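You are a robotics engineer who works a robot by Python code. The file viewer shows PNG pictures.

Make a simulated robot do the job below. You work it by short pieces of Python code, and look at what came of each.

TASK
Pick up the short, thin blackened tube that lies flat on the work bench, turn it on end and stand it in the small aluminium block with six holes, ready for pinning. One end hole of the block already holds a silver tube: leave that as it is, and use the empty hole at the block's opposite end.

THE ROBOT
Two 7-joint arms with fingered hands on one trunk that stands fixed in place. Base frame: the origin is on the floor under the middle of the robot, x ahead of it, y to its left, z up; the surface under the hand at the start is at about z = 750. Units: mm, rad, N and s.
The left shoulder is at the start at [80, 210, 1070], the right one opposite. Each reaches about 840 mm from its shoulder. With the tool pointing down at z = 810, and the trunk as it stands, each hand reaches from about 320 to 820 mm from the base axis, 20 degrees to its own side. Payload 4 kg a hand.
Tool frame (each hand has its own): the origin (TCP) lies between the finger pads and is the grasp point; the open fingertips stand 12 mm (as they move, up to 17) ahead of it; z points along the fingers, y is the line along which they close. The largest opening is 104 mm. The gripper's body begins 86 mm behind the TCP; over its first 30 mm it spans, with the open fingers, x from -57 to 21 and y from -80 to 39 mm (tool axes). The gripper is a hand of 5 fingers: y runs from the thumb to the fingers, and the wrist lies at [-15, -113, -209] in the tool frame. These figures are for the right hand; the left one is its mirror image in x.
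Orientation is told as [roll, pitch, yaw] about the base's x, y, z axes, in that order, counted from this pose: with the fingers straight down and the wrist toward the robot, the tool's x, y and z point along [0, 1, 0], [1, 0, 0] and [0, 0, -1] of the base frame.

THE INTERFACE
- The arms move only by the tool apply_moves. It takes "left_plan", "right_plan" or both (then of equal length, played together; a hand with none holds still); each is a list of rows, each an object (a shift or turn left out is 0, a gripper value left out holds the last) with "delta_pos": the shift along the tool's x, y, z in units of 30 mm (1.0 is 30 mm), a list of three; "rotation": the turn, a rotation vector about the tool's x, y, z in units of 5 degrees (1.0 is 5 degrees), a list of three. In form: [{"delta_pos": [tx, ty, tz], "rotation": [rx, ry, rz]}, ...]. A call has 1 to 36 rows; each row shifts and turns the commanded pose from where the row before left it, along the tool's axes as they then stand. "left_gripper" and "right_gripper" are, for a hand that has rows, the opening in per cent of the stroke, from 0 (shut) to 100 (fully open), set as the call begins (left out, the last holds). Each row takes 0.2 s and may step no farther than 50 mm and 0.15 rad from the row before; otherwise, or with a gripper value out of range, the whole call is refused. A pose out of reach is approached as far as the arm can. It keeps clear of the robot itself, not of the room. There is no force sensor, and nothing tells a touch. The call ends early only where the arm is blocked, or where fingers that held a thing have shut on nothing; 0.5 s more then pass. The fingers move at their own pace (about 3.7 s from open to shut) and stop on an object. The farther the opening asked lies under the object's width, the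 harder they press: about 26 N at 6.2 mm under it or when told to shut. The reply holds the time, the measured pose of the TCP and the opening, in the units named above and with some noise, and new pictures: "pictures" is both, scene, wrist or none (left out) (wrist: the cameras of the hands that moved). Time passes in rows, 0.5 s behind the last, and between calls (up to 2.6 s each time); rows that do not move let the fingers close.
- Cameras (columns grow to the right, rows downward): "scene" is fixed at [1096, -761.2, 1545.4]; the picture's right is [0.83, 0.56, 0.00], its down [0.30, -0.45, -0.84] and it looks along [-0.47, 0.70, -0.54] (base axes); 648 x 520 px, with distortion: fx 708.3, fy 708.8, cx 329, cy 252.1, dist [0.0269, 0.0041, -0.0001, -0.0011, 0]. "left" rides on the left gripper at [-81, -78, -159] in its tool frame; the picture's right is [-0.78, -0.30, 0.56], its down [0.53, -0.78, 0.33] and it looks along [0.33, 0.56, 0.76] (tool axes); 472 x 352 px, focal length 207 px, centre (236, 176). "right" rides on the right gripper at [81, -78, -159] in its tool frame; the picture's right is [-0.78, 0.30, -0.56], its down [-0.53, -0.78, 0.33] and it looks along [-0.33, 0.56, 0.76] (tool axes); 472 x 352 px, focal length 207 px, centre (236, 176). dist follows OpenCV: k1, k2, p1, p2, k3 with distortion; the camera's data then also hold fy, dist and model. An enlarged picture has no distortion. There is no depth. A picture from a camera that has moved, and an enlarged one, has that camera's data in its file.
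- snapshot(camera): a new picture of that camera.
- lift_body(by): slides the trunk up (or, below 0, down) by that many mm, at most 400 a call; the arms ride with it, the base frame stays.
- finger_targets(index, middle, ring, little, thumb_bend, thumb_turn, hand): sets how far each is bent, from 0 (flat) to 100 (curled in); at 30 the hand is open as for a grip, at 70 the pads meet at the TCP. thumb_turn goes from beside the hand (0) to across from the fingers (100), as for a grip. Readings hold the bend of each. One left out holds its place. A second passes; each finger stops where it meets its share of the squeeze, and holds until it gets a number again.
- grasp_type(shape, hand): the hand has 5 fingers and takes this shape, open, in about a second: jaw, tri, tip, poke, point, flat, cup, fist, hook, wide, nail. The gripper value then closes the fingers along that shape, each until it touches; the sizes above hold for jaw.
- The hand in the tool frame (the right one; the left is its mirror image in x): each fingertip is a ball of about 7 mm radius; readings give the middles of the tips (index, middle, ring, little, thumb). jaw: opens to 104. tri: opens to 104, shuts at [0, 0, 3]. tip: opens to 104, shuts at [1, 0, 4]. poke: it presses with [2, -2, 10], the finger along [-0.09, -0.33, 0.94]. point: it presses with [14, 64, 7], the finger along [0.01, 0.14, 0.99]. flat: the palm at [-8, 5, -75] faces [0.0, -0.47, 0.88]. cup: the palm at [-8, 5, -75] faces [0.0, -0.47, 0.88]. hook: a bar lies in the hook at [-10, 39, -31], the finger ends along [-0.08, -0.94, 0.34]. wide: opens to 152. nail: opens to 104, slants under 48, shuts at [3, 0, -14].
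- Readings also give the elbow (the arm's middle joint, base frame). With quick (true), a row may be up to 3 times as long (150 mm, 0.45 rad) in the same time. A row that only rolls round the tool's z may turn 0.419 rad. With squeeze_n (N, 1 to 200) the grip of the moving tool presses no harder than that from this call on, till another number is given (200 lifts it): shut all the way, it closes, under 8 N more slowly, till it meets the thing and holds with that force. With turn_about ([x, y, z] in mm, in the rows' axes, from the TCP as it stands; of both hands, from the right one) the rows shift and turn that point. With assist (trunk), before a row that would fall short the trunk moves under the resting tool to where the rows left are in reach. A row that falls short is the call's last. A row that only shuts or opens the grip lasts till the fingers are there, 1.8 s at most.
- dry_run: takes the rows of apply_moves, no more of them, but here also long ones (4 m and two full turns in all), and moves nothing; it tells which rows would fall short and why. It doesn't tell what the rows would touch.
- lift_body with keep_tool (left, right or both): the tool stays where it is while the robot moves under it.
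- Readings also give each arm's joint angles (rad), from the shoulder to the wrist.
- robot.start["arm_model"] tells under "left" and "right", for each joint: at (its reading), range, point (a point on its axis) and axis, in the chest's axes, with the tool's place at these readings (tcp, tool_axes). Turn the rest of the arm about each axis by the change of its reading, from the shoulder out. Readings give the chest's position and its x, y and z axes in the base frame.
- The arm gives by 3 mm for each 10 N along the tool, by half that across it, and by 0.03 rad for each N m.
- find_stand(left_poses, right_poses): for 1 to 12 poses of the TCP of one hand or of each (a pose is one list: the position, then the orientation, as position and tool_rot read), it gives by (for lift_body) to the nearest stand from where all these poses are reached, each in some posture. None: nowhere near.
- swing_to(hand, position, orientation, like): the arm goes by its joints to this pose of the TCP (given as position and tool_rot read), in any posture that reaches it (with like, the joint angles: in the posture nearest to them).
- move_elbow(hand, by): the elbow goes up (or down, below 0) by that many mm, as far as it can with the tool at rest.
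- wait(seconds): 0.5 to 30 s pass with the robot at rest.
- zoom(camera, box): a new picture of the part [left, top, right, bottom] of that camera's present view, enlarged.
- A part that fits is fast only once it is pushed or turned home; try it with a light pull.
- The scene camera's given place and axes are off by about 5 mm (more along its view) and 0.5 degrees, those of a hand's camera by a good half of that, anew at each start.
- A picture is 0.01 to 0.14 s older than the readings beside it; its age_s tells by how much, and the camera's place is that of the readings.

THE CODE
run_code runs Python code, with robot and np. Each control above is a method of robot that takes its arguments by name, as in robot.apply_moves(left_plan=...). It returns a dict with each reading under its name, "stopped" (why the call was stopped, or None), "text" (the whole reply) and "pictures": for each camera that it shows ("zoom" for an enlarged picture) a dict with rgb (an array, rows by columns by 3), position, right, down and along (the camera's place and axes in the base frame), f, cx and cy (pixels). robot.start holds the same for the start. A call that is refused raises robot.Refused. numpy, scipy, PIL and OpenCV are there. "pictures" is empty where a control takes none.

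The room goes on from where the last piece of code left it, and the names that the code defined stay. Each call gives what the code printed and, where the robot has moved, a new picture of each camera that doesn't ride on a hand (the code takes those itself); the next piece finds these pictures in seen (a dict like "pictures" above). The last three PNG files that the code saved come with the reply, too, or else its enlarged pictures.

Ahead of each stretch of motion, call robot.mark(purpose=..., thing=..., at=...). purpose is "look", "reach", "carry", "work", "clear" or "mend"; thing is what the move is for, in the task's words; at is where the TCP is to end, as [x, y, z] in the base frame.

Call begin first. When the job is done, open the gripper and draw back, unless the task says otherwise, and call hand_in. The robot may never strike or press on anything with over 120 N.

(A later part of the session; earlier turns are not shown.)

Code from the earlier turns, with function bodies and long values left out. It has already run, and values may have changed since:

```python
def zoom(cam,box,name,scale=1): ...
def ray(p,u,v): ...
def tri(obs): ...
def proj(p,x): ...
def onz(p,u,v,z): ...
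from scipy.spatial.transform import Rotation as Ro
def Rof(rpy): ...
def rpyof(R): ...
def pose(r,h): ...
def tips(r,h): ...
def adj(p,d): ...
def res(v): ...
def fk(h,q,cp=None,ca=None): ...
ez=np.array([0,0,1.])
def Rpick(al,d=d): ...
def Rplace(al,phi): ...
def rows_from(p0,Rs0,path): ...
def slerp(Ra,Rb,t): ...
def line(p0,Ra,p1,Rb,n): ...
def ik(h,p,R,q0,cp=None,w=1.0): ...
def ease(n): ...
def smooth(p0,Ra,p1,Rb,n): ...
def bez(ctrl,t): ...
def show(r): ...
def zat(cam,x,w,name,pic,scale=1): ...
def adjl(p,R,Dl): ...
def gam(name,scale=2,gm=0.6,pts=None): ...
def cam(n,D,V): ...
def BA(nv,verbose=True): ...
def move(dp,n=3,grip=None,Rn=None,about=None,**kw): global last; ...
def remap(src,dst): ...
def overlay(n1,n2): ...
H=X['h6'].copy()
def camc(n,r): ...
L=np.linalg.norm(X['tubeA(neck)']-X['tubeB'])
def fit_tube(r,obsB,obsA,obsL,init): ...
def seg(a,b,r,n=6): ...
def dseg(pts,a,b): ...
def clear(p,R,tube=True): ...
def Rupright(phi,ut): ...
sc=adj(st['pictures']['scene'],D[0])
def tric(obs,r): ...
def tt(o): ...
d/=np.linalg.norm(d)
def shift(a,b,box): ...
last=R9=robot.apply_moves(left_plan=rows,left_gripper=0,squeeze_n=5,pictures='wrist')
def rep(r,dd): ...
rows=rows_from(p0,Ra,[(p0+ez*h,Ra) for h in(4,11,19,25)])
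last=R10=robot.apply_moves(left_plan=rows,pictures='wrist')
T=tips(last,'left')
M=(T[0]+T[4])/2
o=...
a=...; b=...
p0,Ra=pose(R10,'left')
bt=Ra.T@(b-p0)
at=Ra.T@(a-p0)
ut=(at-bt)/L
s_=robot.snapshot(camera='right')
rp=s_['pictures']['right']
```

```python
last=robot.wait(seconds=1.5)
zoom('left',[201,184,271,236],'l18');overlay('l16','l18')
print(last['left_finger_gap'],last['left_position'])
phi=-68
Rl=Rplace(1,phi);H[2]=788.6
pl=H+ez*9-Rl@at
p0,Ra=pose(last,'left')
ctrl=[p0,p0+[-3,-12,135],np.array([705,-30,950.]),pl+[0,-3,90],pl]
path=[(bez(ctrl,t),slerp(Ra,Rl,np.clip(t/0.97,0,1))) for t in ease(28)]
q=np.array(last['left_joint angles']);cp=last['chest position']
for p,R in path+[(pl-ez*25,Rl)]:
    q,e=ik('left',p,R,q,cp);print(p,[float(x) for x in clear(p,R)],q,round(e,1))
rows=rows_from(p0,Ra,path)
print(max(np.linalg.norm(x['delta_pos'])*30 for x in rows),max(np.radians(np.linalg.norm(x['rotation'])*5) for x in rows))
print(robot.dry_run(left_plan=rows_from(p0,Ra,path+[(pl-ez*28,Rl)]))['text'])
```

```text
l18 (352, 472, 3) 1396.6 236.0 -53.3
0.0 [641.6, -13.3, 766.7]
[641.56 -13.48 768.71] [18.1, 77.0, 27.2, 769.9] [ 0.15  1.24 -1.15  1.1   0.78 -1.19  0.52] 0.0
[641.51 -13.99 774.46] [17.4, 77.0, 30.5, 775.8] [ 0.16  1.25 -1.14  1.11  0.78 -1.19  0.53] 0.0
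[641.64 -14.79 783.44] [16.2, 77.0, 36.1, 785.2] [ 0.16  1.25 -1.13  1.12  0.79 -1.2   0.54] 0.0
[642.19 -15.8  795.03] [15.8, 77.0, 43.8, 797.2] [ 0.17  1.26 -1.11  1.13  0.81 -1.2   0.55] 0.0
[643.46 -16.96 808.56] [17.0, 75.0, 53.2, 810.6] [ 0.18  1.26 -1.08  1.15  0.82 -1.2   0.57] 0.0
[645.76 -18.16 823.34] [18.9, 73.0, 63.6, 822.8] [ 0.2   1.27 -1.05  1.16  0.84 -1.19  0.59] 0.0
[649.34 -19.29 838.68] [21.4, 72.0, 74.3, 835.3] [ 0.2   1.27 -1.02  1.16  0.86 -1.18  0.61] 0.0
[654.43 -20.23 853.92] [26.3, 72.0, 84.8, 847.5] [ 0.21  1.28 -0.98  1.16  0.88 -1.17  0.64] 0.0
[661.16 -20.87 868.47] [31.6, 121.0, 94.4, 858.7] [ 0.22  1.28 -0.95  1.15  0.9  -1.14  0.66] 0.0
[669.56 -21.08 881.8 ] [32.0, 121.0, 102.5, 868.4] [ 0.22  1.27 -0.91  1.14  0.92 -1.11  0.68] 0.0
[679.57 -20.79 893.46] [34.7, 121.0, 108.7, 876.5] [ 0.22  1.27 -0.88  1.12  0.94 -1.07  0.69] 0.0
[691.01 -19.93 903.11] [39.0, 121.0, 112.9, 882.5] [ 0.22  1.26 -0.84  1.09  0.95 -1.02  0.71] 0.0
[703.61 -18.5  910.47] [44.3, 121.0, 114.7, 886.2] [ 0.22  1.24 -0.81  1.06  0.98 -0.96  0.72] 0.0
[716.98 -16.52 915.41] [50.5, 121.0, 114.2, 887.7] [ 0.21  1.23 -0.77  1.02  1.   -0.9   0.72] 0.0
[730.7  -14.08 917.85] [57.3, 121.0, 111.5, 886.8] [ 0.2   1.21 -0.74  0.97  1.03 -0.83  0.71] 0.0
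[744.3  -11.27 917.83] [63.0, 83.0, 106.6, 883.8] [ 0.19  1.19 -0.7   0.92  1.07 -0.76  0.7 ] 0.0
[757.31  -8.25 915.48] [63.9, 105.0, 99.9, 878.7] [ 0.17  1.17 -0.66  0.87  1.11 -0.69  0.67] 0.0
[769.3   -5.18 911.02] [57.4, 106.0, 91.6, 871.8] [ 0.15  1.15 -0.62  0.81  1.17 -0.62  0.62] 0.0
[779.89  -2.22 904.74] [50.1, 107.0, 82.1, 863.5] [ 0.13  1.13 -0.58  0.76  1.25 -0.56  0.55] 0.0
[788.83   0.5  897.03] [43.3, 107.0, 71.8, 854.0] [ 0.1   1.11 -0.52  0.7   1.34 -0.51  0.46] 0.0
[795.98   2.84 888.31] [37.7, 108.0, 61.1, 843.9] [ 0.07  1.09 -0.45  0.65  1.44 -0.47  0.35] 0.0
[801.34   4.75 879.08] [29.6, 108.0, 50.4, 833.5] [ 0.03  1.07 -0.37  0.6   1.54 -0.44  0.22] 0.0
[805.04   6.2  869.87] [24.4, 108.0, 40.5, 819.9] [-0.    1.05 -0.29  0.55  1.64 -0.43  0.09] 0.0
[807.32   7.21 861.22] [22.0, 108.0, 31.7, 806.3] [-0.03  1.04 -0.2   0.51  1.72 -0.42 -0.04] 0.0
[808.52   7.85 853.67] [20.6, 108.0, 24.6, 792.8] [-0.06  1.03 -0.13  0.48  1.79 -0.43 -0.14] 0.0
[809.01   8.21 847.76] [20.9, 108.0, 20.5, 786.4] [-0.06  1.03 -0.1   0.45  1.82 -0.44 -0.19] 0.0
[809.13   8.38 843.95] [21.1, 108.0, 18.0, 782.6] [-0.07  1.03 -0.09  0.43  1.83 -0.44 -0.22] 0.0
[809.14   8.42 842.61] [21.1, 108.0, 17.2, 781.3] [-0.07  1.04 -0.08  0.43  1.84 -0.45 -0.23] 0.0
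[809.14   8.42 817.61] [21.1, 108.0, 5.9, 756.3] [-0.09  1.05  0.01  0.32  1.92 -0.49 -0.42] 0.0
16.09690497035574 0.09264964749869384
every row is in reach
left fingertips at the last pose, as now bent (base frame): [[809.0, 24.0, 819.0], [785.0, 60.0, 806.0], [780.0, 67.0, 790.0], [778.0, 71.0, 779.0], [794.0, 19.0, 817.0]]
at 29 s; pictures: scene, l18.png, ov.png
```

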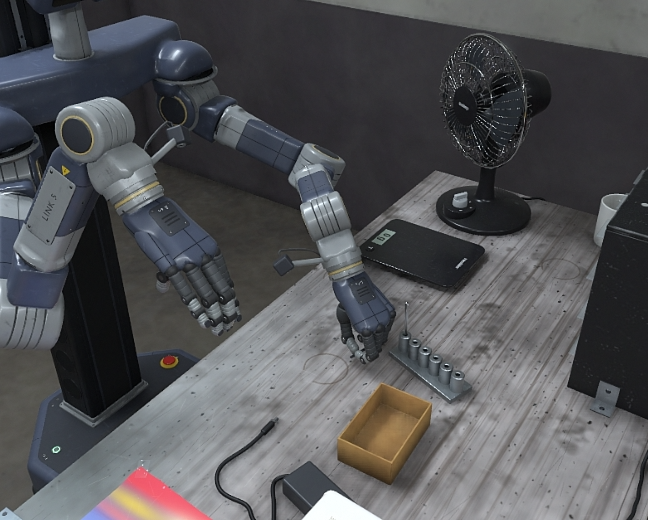

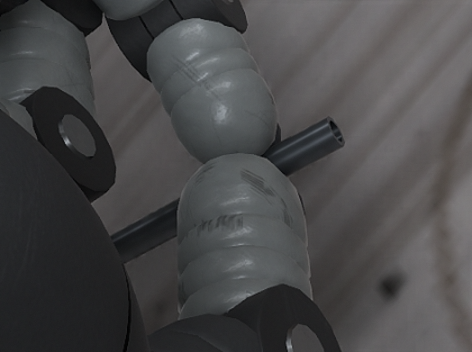

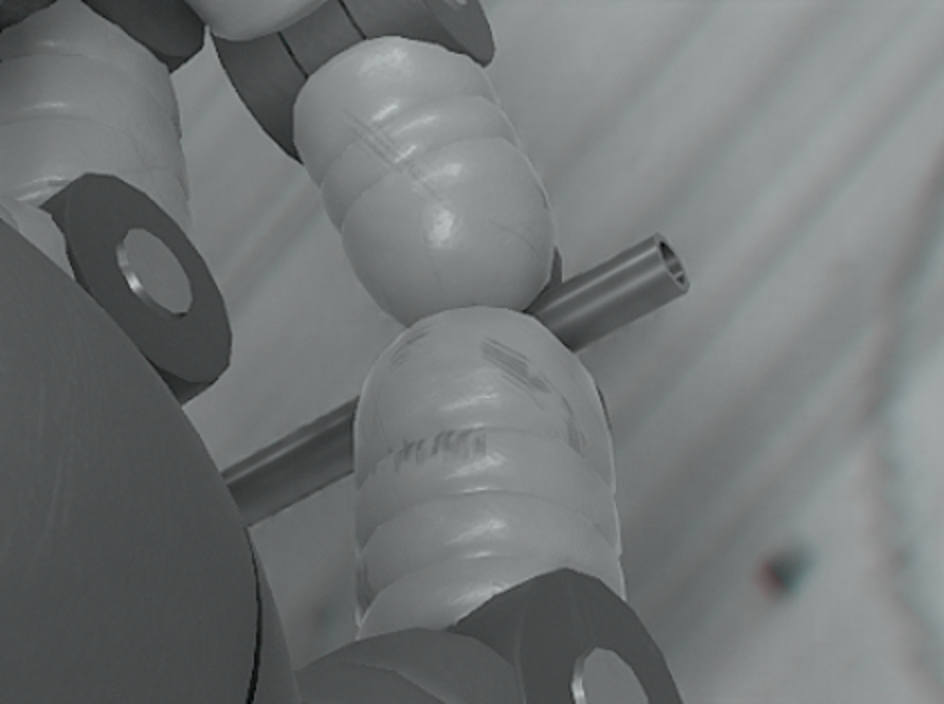

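```python
ctrl=[p0,p0+[-8,-24,135],np.array([705,-30,950.]),pl+[0,-3,90],pl]
path=[(bez(ctrl,t),slerp(Ra,Rl,np.clip(t/0.97,0,1))) for t in ease(28)]
mc=min(clear(p,R)[0] for p,R in path);print(mc);assert mc>17
robot.mark(purpose='carry',thing='blackened tube',at=(pl-ez*25).tolist())
last=R11=robot.apply_moves(left_plan=rows_from(p0,Ra,path),pictures='wrist');show(last);print(pl,rpyof(Rl))
rp=robot.snapshot(camera='right')['pictures']['right']
zat('left',H+ez*40,90,'l19',last['pictures']['left']);gam('l19')
zat('scene',H+ez*32,72,'s19',sc);gam('s19',1.5,0.8)
zat('right',H+ez*35,66,'r19',rp);gam('r19',2,0.7)
```

```text
17.7
stopped None
time 35.2
left_position [811.3, 9.6, 842.9]
left_tool_rot [-1.552, -0.002, 0.386]
left_finger_gap 0.0
left_bend [76.0, 100.0, 100.0, 100.0, 50.0, 100.0]
left_fingertips [[-3.4, 3.7, -14.1], [8.3, -3.2, -56.8], [24.9, -5.1, -63.4], [36.0, -5.6, -69.5], [-3.1, -10.0, -15.2]]
left_joint angles [-0.066, 1.019, -0.093, 0.461, 1.822, -0.435, -0.209]
left_elbow [324.0, 195.3, 840.7]
chest position [4.0, -1.2, 1014.1]
right_position [554.0, -268.9, 1005.3]
tips base [[809.44  23.99 846.57]
 [796.33  19.86 846.27]]
[809.14   8.42 842.61] [-1.55  0.    0.38]
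l19 (352, 472, 3) 1086.2 304.2 -73.1
s19 (520, 648, 3) 6363.6 -851.9 -698.9
r19 (352, 472, 3) 1481.2 1244.4 1173.6
at 35 s; pictures: scene, l19.png, s19.png, r19.png
```

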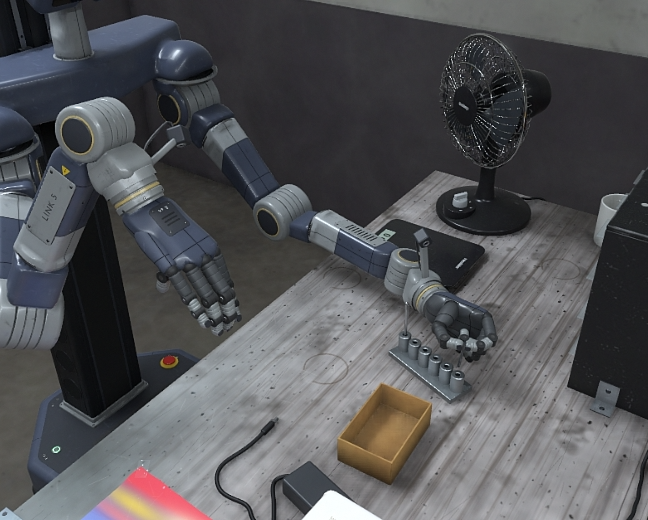

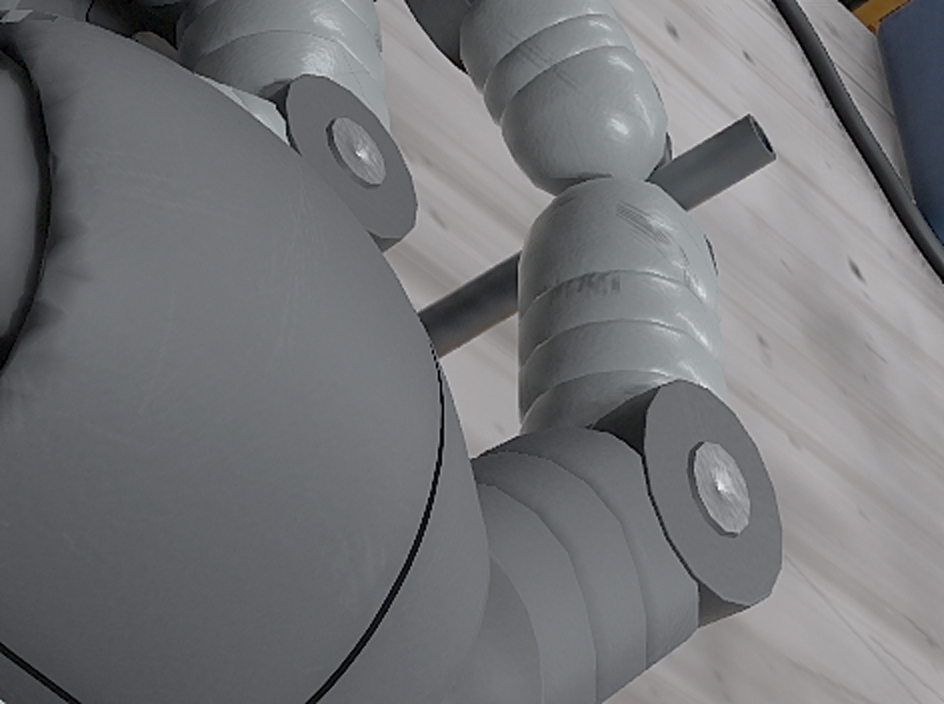

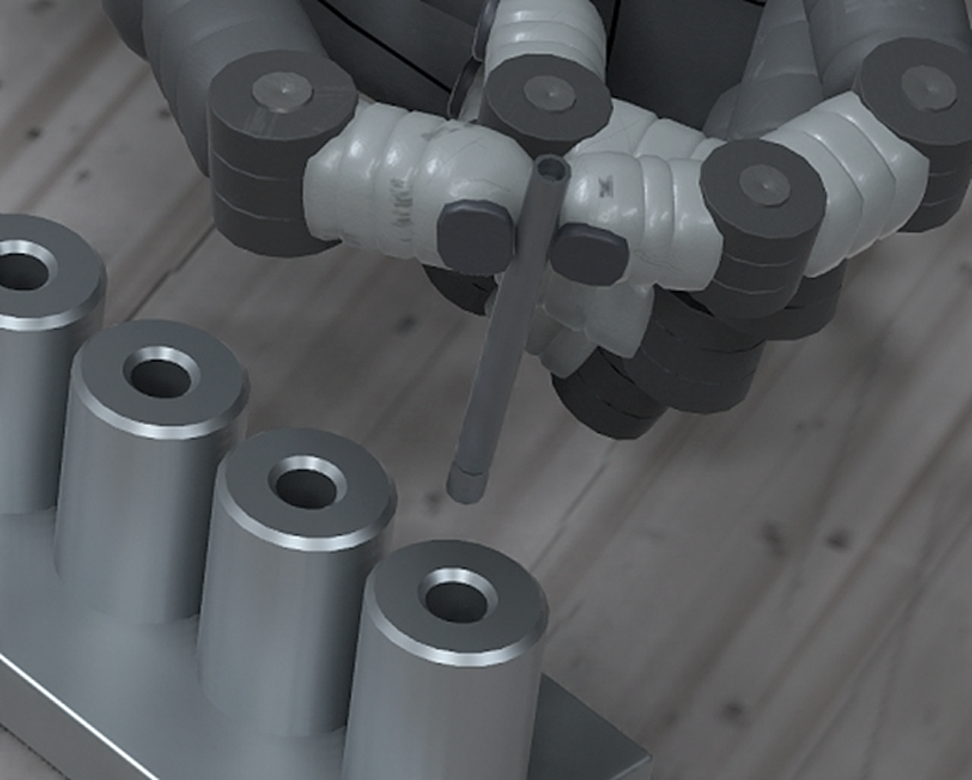

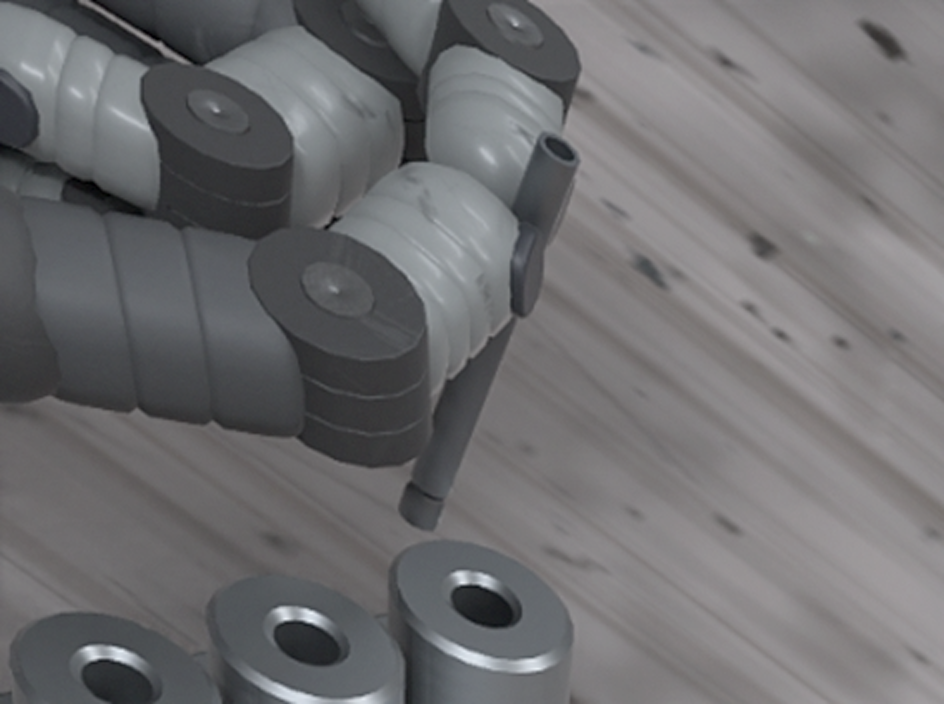

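```python
o=rep(R11,{'top':[('s19',551/1.5,168/1.5),('r19',559/2,149/2)],'top3':[('s19',551/1.5,168/1.5),('r19',559/2,149/2),('l19',763/2,136/2)],'bot':[('s19',465/1.5,491/1.5),('r19',418/2,515/2)],'h6':[('s19',457/1.5,595/1.5),('r19',482/2,598/2)],'h5':[('s19',307/1.5,482/1.5),('r19',306/2,635/2)],'mid':[('s19',549/1.5,94/1.5),('r19',218/2,110/2)]})
u=o['bot']-o['top'];print(np.linalg.norm(u),u/np.linalg.norm(u),np.degrees(np.arccos(-u[2]/np.linalg.norm(u))),o['bot']-o['h6'])
zoom('scene',[340,215,520,400],'s20');gam('s20',1.6,0.7)
zoom('right',[0,10,140,130],'r20');gam('r20',2,0.7)
overlay('l18','l19')
```

```text
top [806.89  15.65 856.61] [-13.58  -1.78  -7.52] [0.35, 0.35]
top3 [806.43  15.02 856.94] [-13.91  -2.44  -7.11] [0.88, 0.18, 0.8]
bot [798.52  25.28 797.46] [ 45.78  -6.03 -18.48] [0.17, 0.17]
h6 [801.68  18.65 787.98] [ 55.13  -5.61 -10.97] [0.28, 0.28]
h5 [778.81  26.25 787.82] [ 55.54 -23.94 -26.61] [0.28, 0.28]
mid [794.06  46.6  839.79] [  3.87  -2.05 -40.7 ] [0.22, 0.22]
60.51254203878508 [-0.14  0.16 -0.98] 12.169566687788699 [-3.16  6.63  9.48]
s20 (520, 648, 3) 1992.9 40.1 104.2
r20 (352, 472, 3) 607.5 692.3 486.9
at 35 s; pictures: s20.png, r20.png, ov.png
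```

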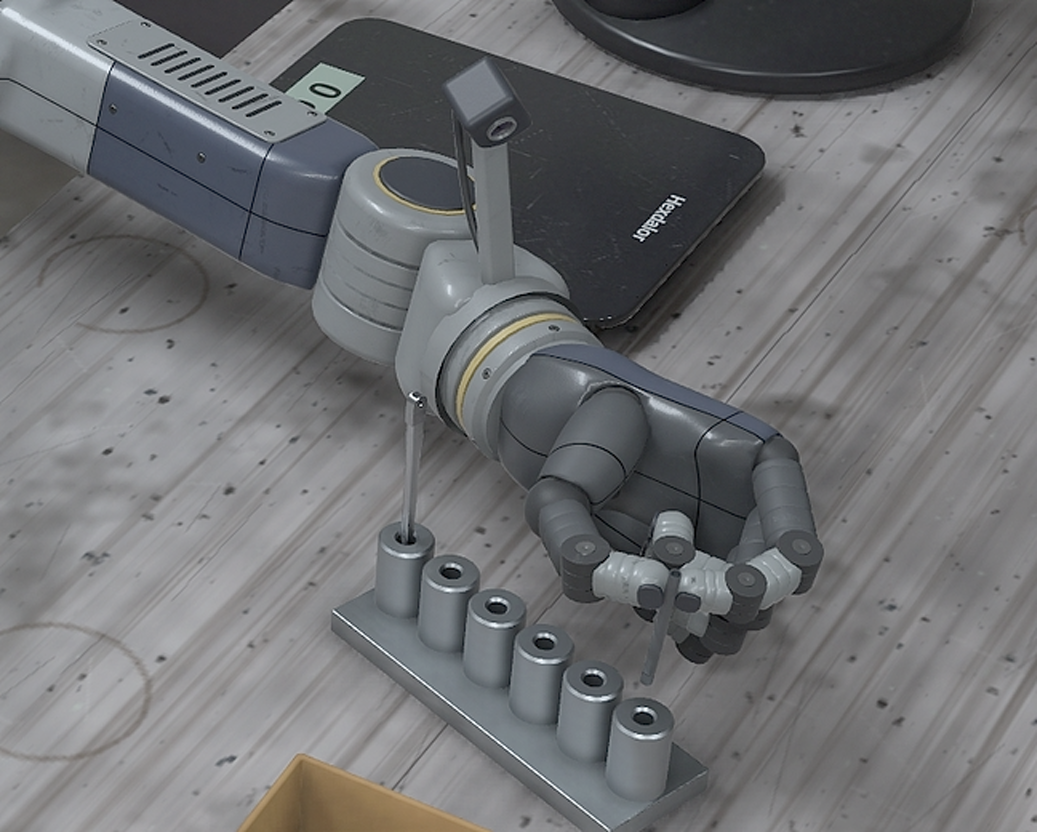

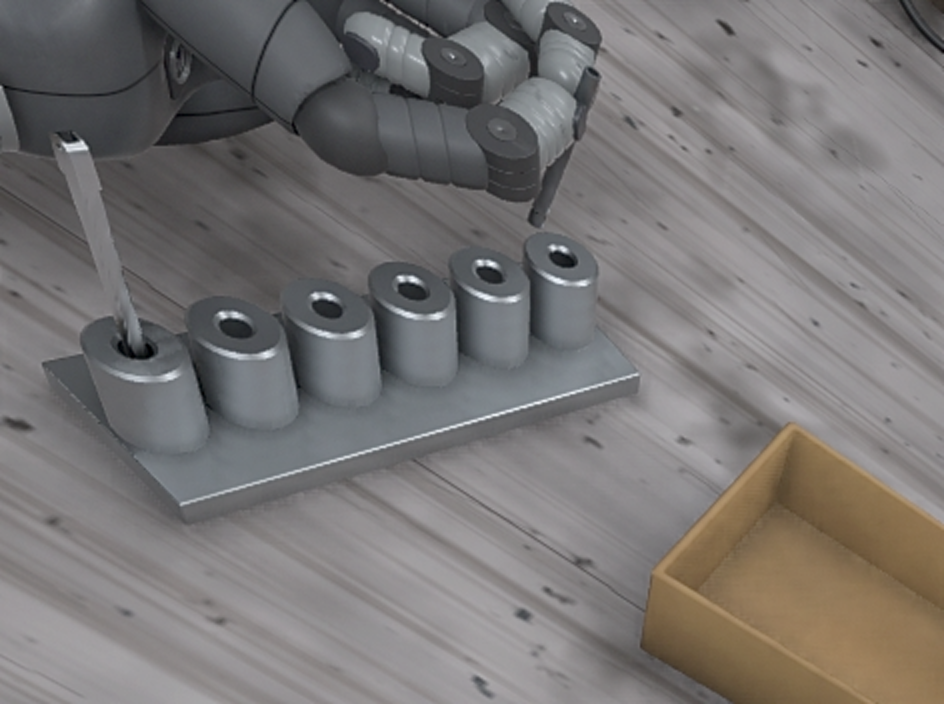

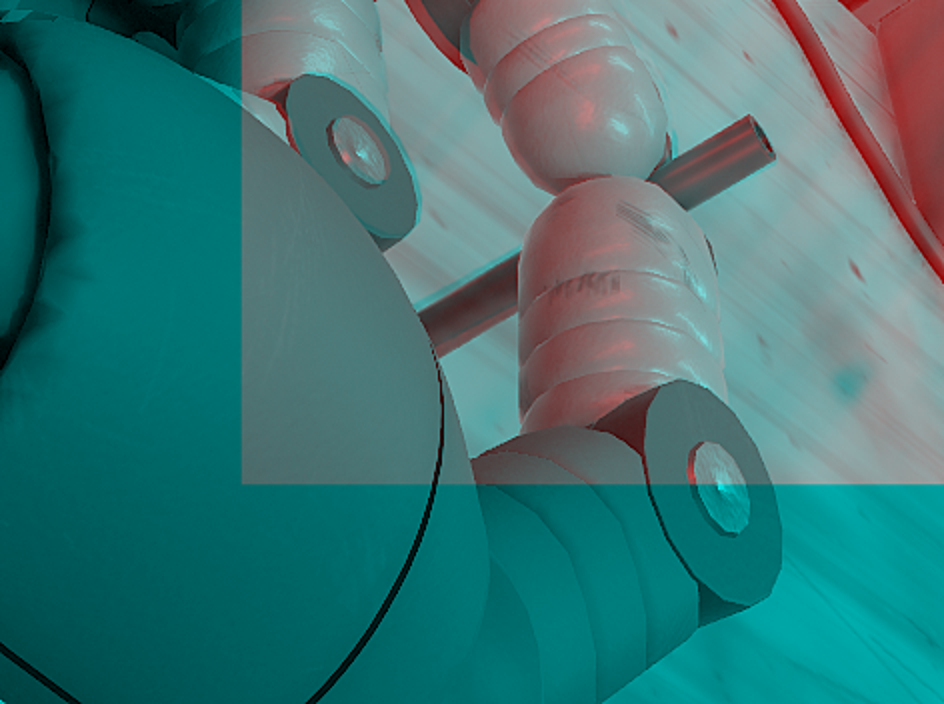

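```python
p0,Ra=pose(last,'left')
un=u/np.linalg.norm(u);ax=np.cross(un,-ez);ax/=np.linalg.norm(ax)
Rn=Ro.from_rotvec(ax*np.radians(1.8)).as_matrix()@Ra
at=Ra.T@(o['bot']-p0);bt=Ra.T@(o['top']-p0)
dp=o['h6']+ez*3.5-o['bot']
pf=o['h6']-ez*14.5-Rn@at
q,e=ik('left',pf,Rn,np.array(last['left_joint angles']),last['chest position']);print(dp,pf,clear(pf,Rn),q,e,fk('left',q,last['chest position'])[2][[3,5]])
R12=move(dp,4,Rn=Rn,about=at)
rp=robot.snapshot(camera='right')['pictures']['right']
zat('scene',H+ez*28,60,'s21',sc);gam('s21',1.5,0.8)
zat('right',H+ez*28,54,'r21',rp);gam('r21',2,0.7)
```

```text
[ 3.16 -6.63 -5.98] [813.52   4.06 819.53] (np.float64(17.1), 108, np.float64(3.4), np.float64(750.9)) [-0.11  1.09  0.09  0.23  1.99 -0.52 -0.56] 0.0162210939704359 [[335.39 178.81 856.9 ]
 [629.85 154.95 800.97]]
aim [813.52   4.06 837.53]
stopped None
time 36.3
left_position [812.5, 3.7, 837.3]
left_tool_rot [-1.583, -0.009, 0.387]
left_finger_gap 0.0
left_bend [76.0, 100.0, 100.0, 100.0, 50.0, 100.0]
left_fingertips [[-3.4, 3.7, -14.1], [8.3, -3.2, -56.8], [24.9, -5.1, -63.4], [36.0, -5.6, -69.5], [-3.1, -10.0, -15.2]]
left_joint angles [-0.103, 1.035, 0.005, 0.389, 1.909, -0.466, -0.374]
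left_elbow [325.2, 183.6, 844.1]
chest position [4.1, -1.3, 1014.1]
right_position [554.0, -269.0, 1005.2]
tips base [[810.56  18.18 840.56]
 [797.47  14.03 840.12]]
s21 (520, 648, 3) 7660.9 -1081.3 -915.9
r21 (352, 472, 3) 1810.4 1468.4 1373.5
at 36 s; pictures: scene, s21.png, r21.png
```

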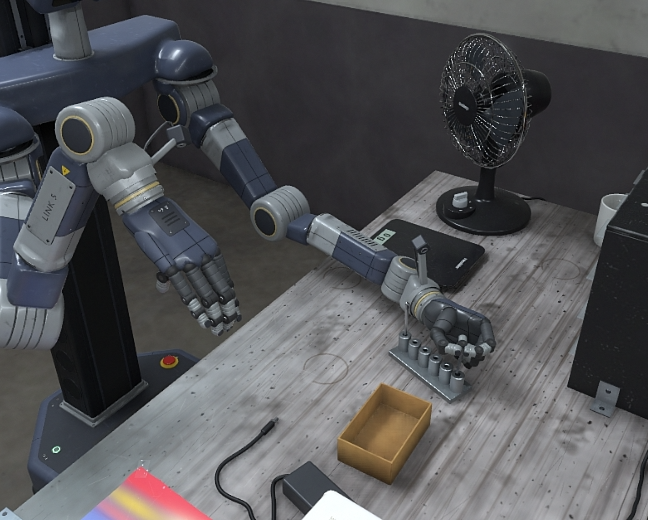

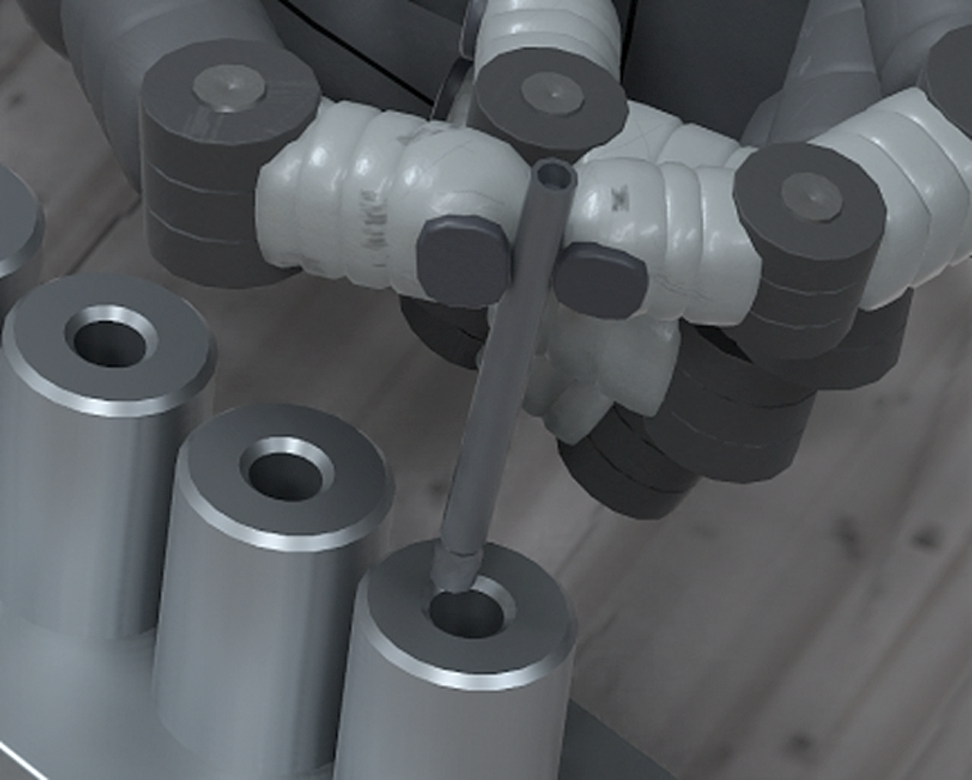

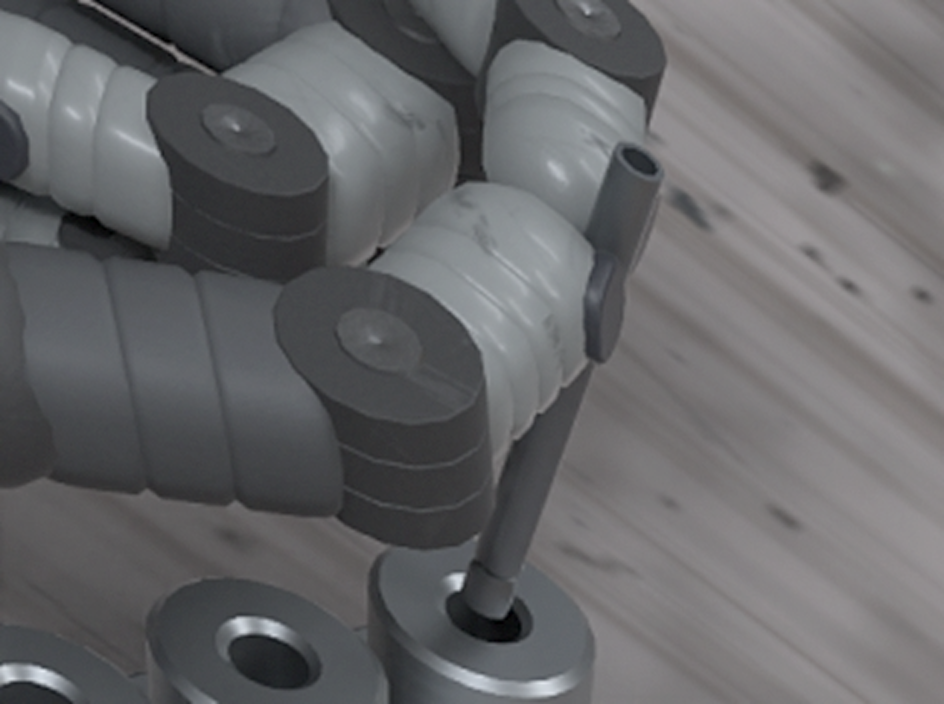

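```python
o=rep(R12,{'top':[('s21',553/1.5,175/1.5),('r21',638/2,162/2)],'bot':[('s21',452/1.5,578/1.5),('r21',487/2,602/2)],'h6':[('s21',467.5/1.5,606/1.5),('r21',487/2,607/2)],'h5':[('s21',287/1.5,468/1.5),('r21',268/2,652/2)]})
u=o['bot']-o['top'];print(np.linalg.norm(u),u/np.linalg.norm(u),np.degrees(np.arccos(-u[2]/np.linalg.norm(u))),o['bot']-o['h6'],o['h6']-o['h5'])
q=np.array(last['left_joint angles']);pts=fk('left',q,last['chest position'],last['chest axes'])[2];print(pts[[3,5]])
zoom('scene',[350,235,470,345],'s22');qq=camc('s22',R12)
p0,Ra=pose(last,'left');w=p0+Ra@[15,-113,-209]
gam('s22',1.6,0.7,[(*proj(qq,w),46*qq['f']/((w-qq['position'])@qq['along']),(255,255,0)),(*proj(qq,np.r_[w[:2],748]),3,(255,0,0))])
zat('scene',H+ez*2,42,'s23',sc);gam('s23',1.5,0.7)
zat('right',H+ez*2,30,'r23',rp);gam('r23',2,0.7)
```

```text
top [807.49   9.71 850.59] [-13.4   -2.25  -7.3 ] [0.7, 0.7]
bot [800.18  17.45 791.24] [ 45.79  -6.63 -17.94] [0.55, 0.55]
h6 [801.94  18.34 788.21] [ 48.83  -4.7  -18.14] [0.23, 0.23]
h5 [778.91  26.27 787.92] [ 48.76 -23.03 -34.18] [0.27, 0.27]
60.2983283819793 [-0.12  0.13 -0.98] 10.15718818724241 [-1.75 -0.9   3.03] [23.03 -7.93  0.29]
[[327.29 183.12 843.83]
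 [625.46 153.03 819.63]]
s22 (520, 648, 3) 3352.0 -59.3 80.6
s23 (520, 648, 3) 10849.3 -1650.3 -1603.5
r23 (352, 472, 3) 3258.7 2454.4 2158.4
at 36 s; pictures: s22.png, s23.png, r23.png
```

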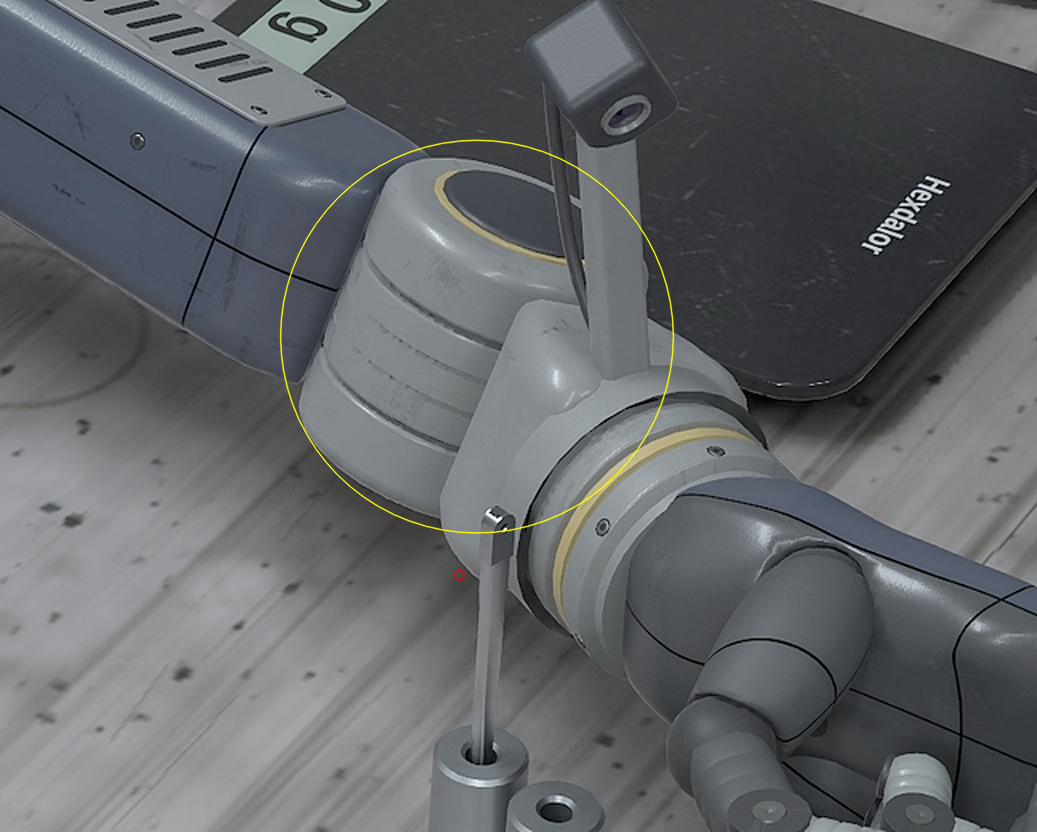

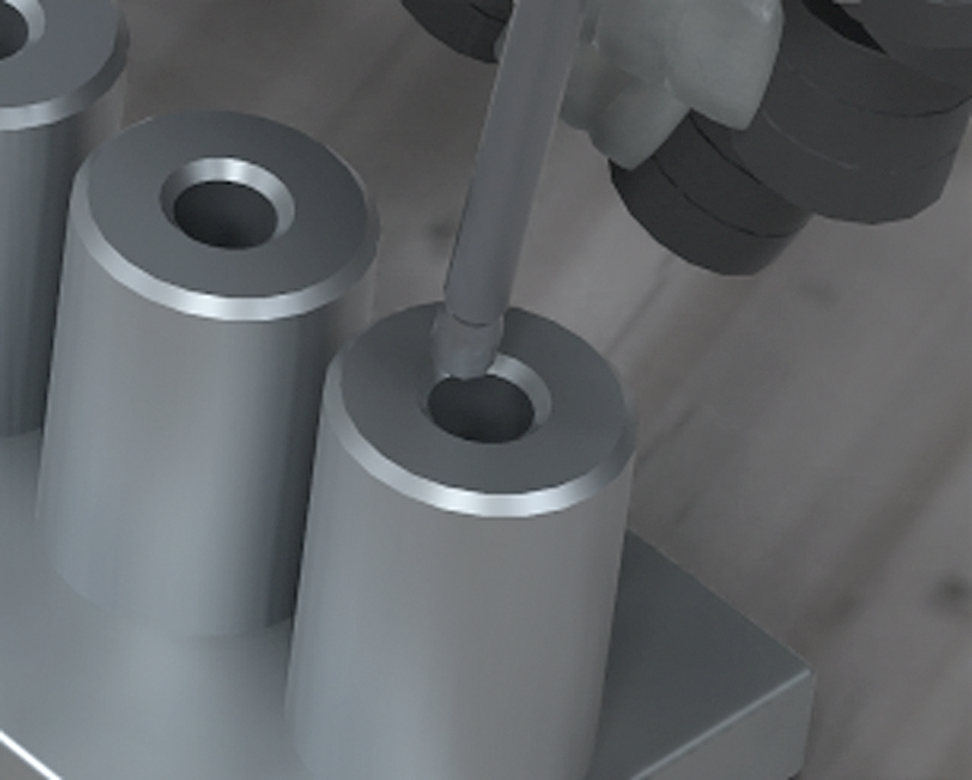

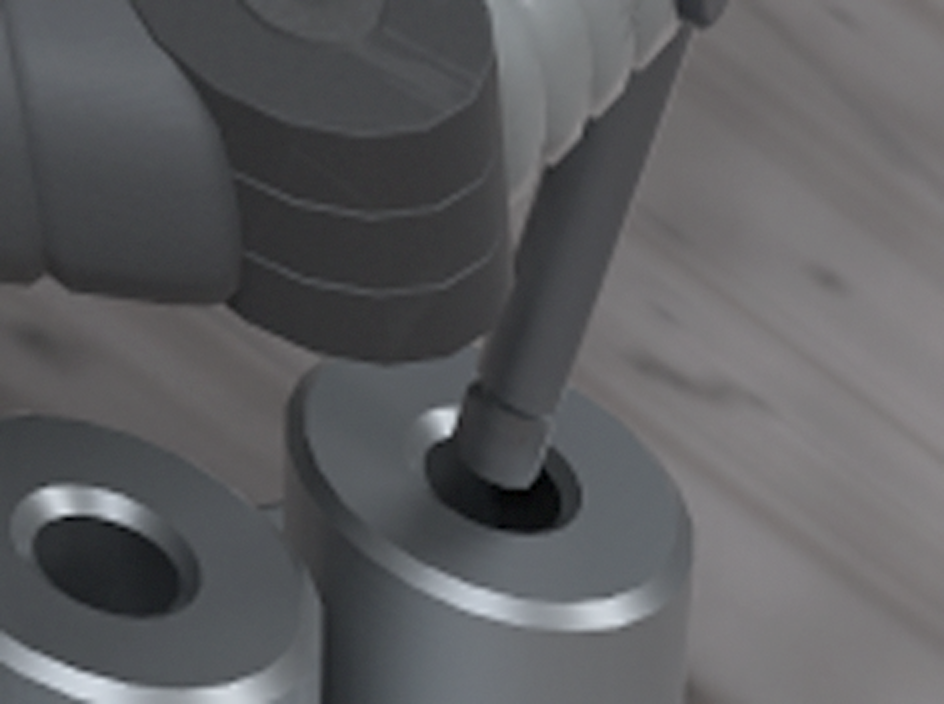

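```python
o2=rep(R12,{'bot':[('s23',463/1.5,358/1.5),('r23',497/2,461/2)],'h6':[('s23',483/1.5,397/1.5),('r23',496/2,470/2)]});print(o2['bot']-o2['h6'])
off=((o2['bot']-o2['h6'])+(o['bot']-o['h6']))/2
R13=move([-off[0],-off[1],-2.3],2)
rp=robot.snapshot(camera='right')['pictures']['right']
zat('scene',H+ez*2,42,'s24',sc);gam('s24',1.5,0.7)
zat('right',H+ez*2,30,'r24',rp);gam('r24',2,0.7)
```

```text
bot [800.11  17.61 790.98] [ 46.04  -6.64 -18.12] [0.72, 0.72]
h6 [801.75  18.48 788.  ] [ 49.04  -4.82 -18.34] [0.37, 0.37]
[-1.64 -0.87  2.98]
aim [814.2    4.58 835.  ]
stopped None
time 37.2
left_position [814.0, 4.6, 833.8]
left_tool_rot [-1.583, -0.009, 0.387]
left_finger_gap 0.0
left_bend [76.0, 100.0, 100.0, 100.0, 50.0, 100.0]
left_fingertips [[-3.4, 3.7, -14.1], [8.3, -3.2, -56.8], [24.9, -5.1, -63.4], [36.0, -5.6, -69.5], [-3.1, -10.0, -15.2]]
left_joint angles [-0.105, 1.049, 0.026, 0.356, 1.923, -0.476, -0.41]
left_elbow [329.9, 183.3, 847.1]
chest position [4.1, -1.2, 1014.1]
right_position [554.0, -269.0, 1005.2]
tips base [[812.06  19.08 837.06]
 [798.97  14.93 836.62]]
s24 (520, 648, 3) 10849.3 -1650.3 -1603.5
r24 (352, 472, 3) 3258.7 2454.4 2158.4
at 37 s; pictures: scene, s24.png, r24.png
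```

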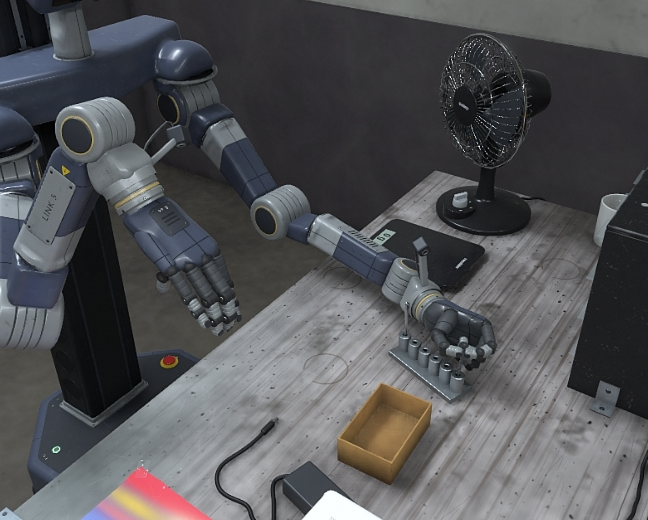

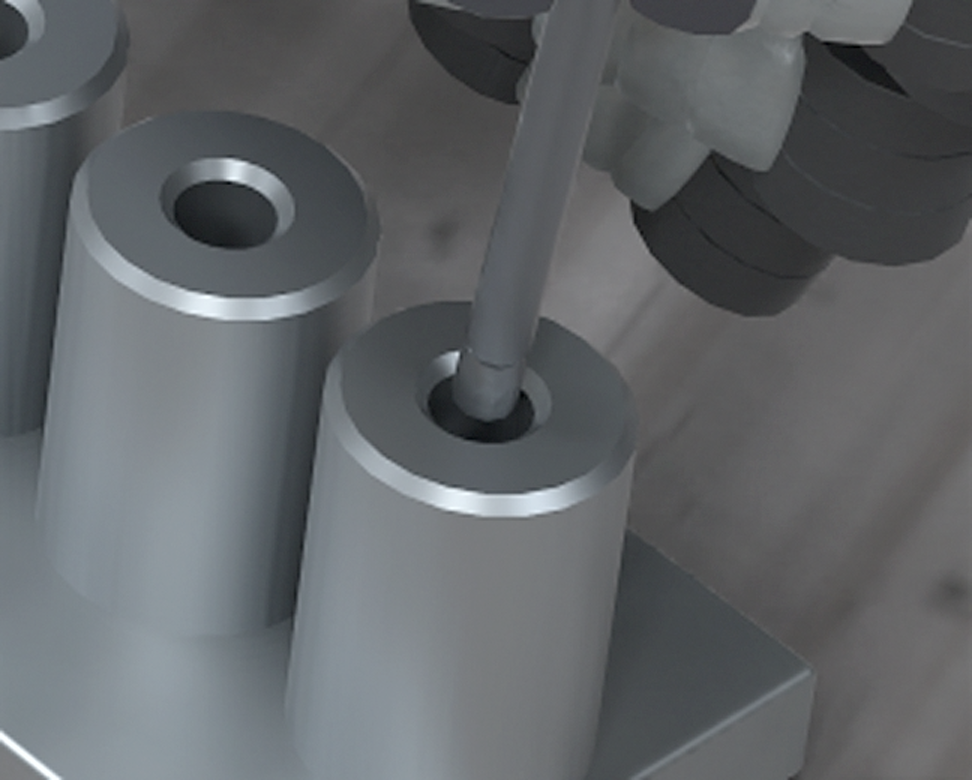

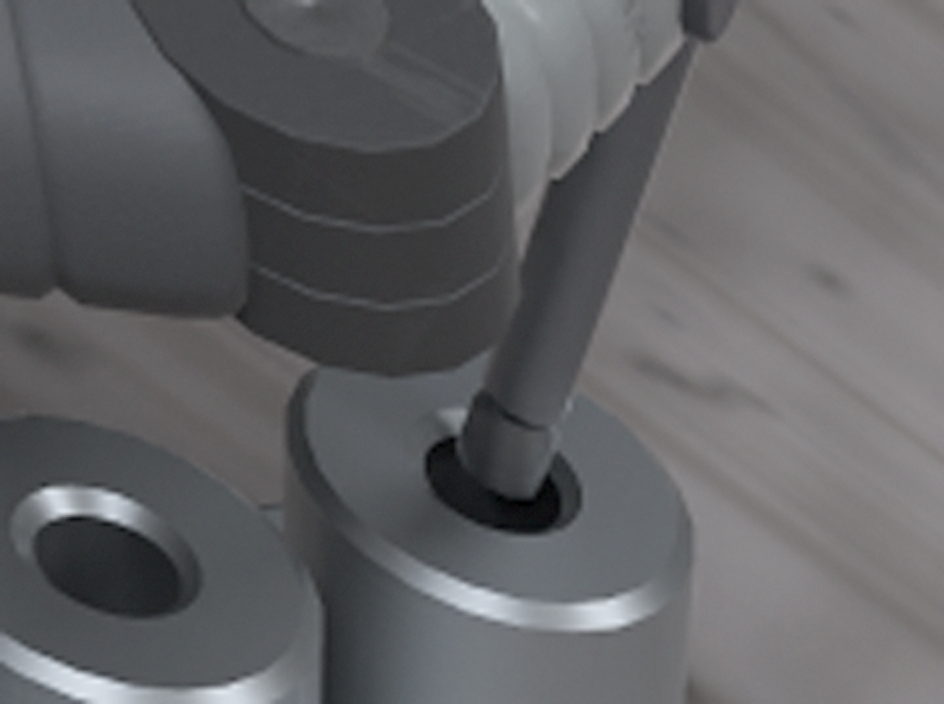

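```python
R14=move([-1.4,1.3,-14.0],6)
rp=robot.snapshot(camera='right')['pictures']['right']
zat('scene',H+ez*18,60,'s25',sc);gam('s25',1.5,0.7)
zat('right',H+ez*18,54,'r25',rp);gam('r25',2,0.7)
zoom('scene',[365,292,505,405],'s_blk3');overlay('s_blk','s_blk3')
```

```text
aim [812.6   5.9 819.8]
stopped None
time 38.6
left_position [812.0, 6.3, 819.9]
left_tool_rot [-1.583, -0.011, 0.387]
left_finger_gap 0.0
left_bend [76.0, 100.0, 100.0, 100.0, 50.0, 100.0]
left_fingertips [[-3.4, 3.7, -14.1], [8.3, -3.2, -56.8], [24.9, -5.1, -63.4], [36.0, -5.6, -69.5], [-3.1, -10.0, -15.2]]
left_joint angles [-0.108, 1.052, 0.073, 0.302, 1.958, -0.506, -0.501]
left_elbow [327.1, 180.1, 847.4]
chest position [4.1, -1.2, 1014.1]
right_position [554.0, -268.9, 1005.3]
tips base [[810.06  20.78 823.17]
 [796.96  16.62 822.7 ]]
s25 (520, 648, 3) 7650.4 -1078.9 -967.8
r25 (352, 472, 3) 1810.4 1468.4 1329.8
s_blk3 (520, 648, 3) 3263.5 -164.1 -183.5
at 39 s; pictures: scene, r25.png, s_blk3.png, ov.png
```

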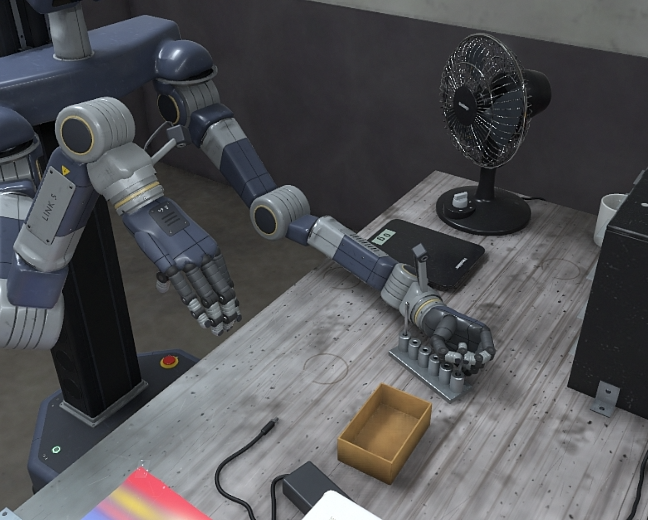

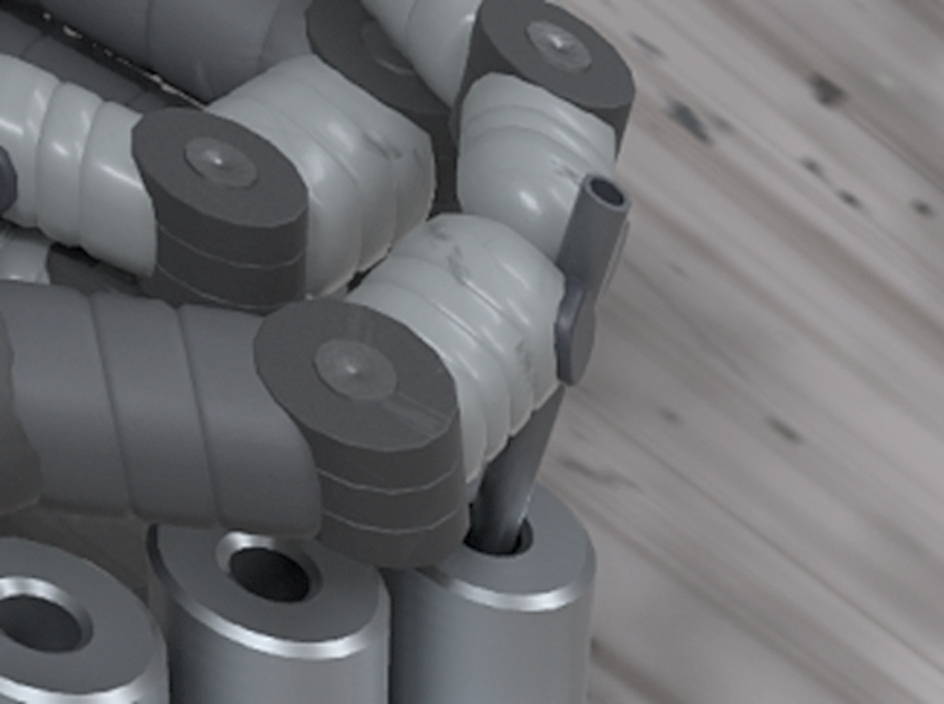

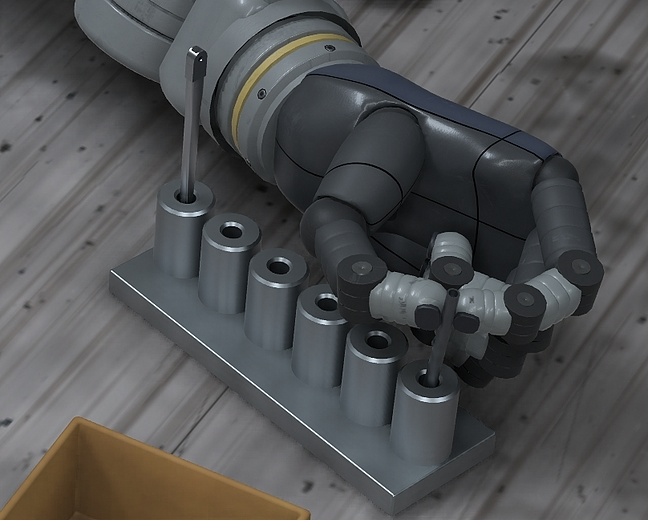

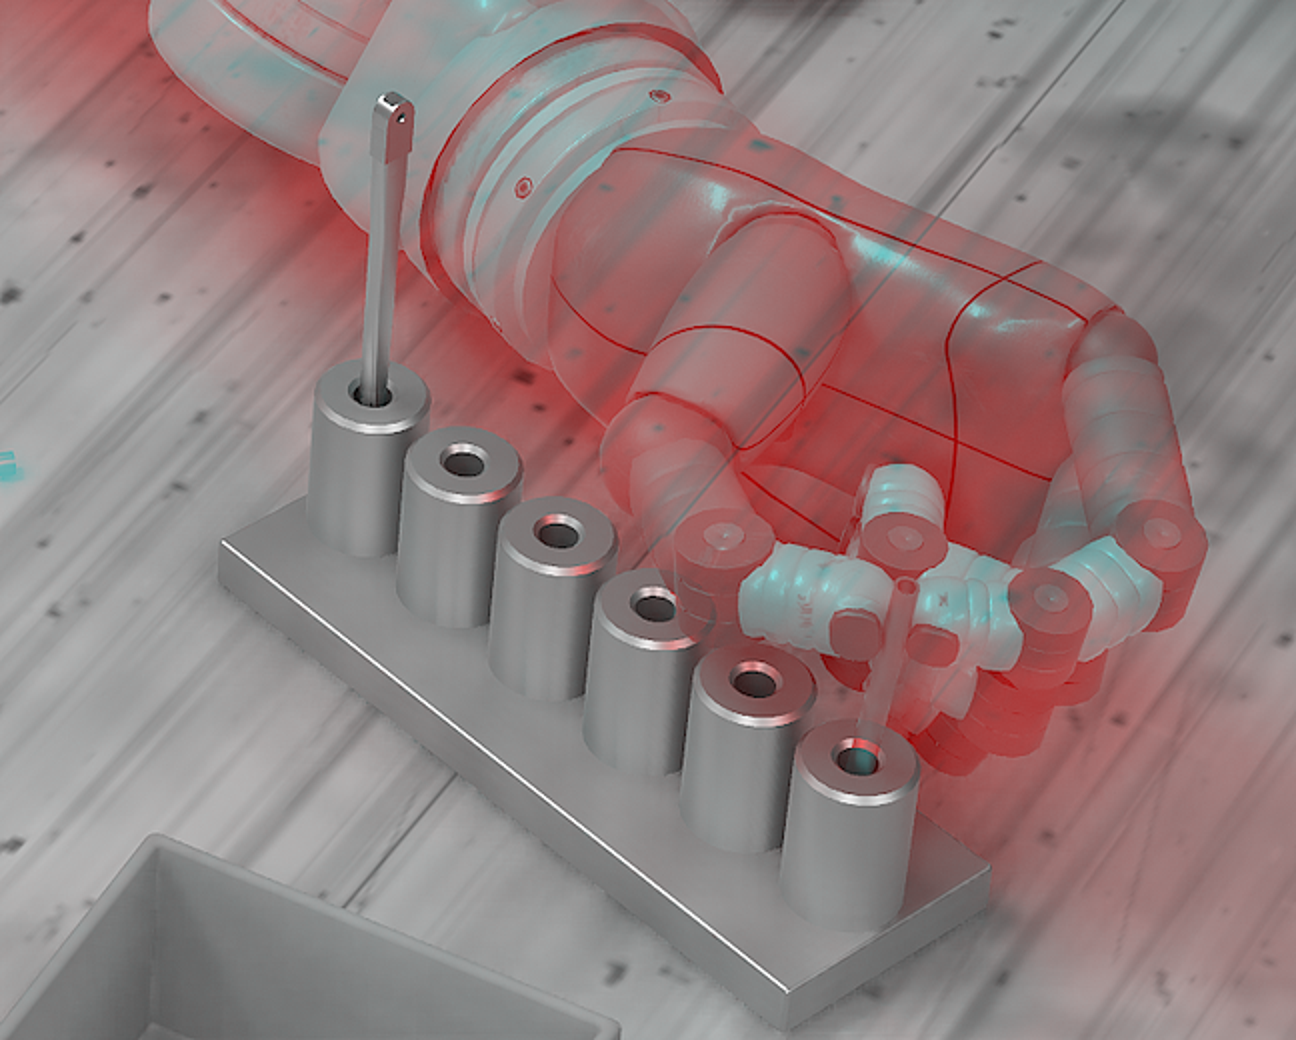

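```python
p0,Ra=pose(last,'left')
pe=p0+np.array([-45,45,150])
robot.mark(purpose='clear',thing='blackened tube',at=pe.tolist())
last=R15=robot.apply_moves(left_plan=[{'delta_pos':[0,0,0],'rotation':[0,0,0]}]*2,left_gripper=10,pictures='wrist');show(last)
rp=robot.snapshot(camera='right')['pictures']['right']
zat('scene',H+ez*18,60,'s26',sc);gam('s26',1.5,0.7)
zat('right',H+ez*18,54,'r26',rp);gam('r26',2,0.7)
```

```text
stopped None
time 40.1
left_position [812.0, 6.4, 819.6]
left_tool_rot [-1.583, -0.009, 0.389]
left_finger_gap 11.3
left_bend [74.0, 94.0, 95.0, 97.0, 50.0, 100.0]
left_fingertips [[-3.1, 12.4, -14.0], [8.8, -4.1, -48.8], [25.1, -7.2, -55.8], [37.5, -6.5, -62.1], [-3.1, -13.8, -14.9]]
left_joint angles [-0.108, 1.052, 0.073, 0.302, 1.958, -0.506, -0.501]
left_elbow [327.1, 180.1, 847.4]
chest position [4.1, -1.2, 1014.1]
right_position [554.0, -268.9, 1005.3]
tips base [[818.13  24.08 822.64]
 [793.54  14.98 822.39]]
s26 (520, 648, 3) 7650.4 -1078.9 -967.8
r26 (352, 472, 3) 1810.4 1468.4 1329.8
at 40 s; pictures: scene, s26.png, r26.png
```

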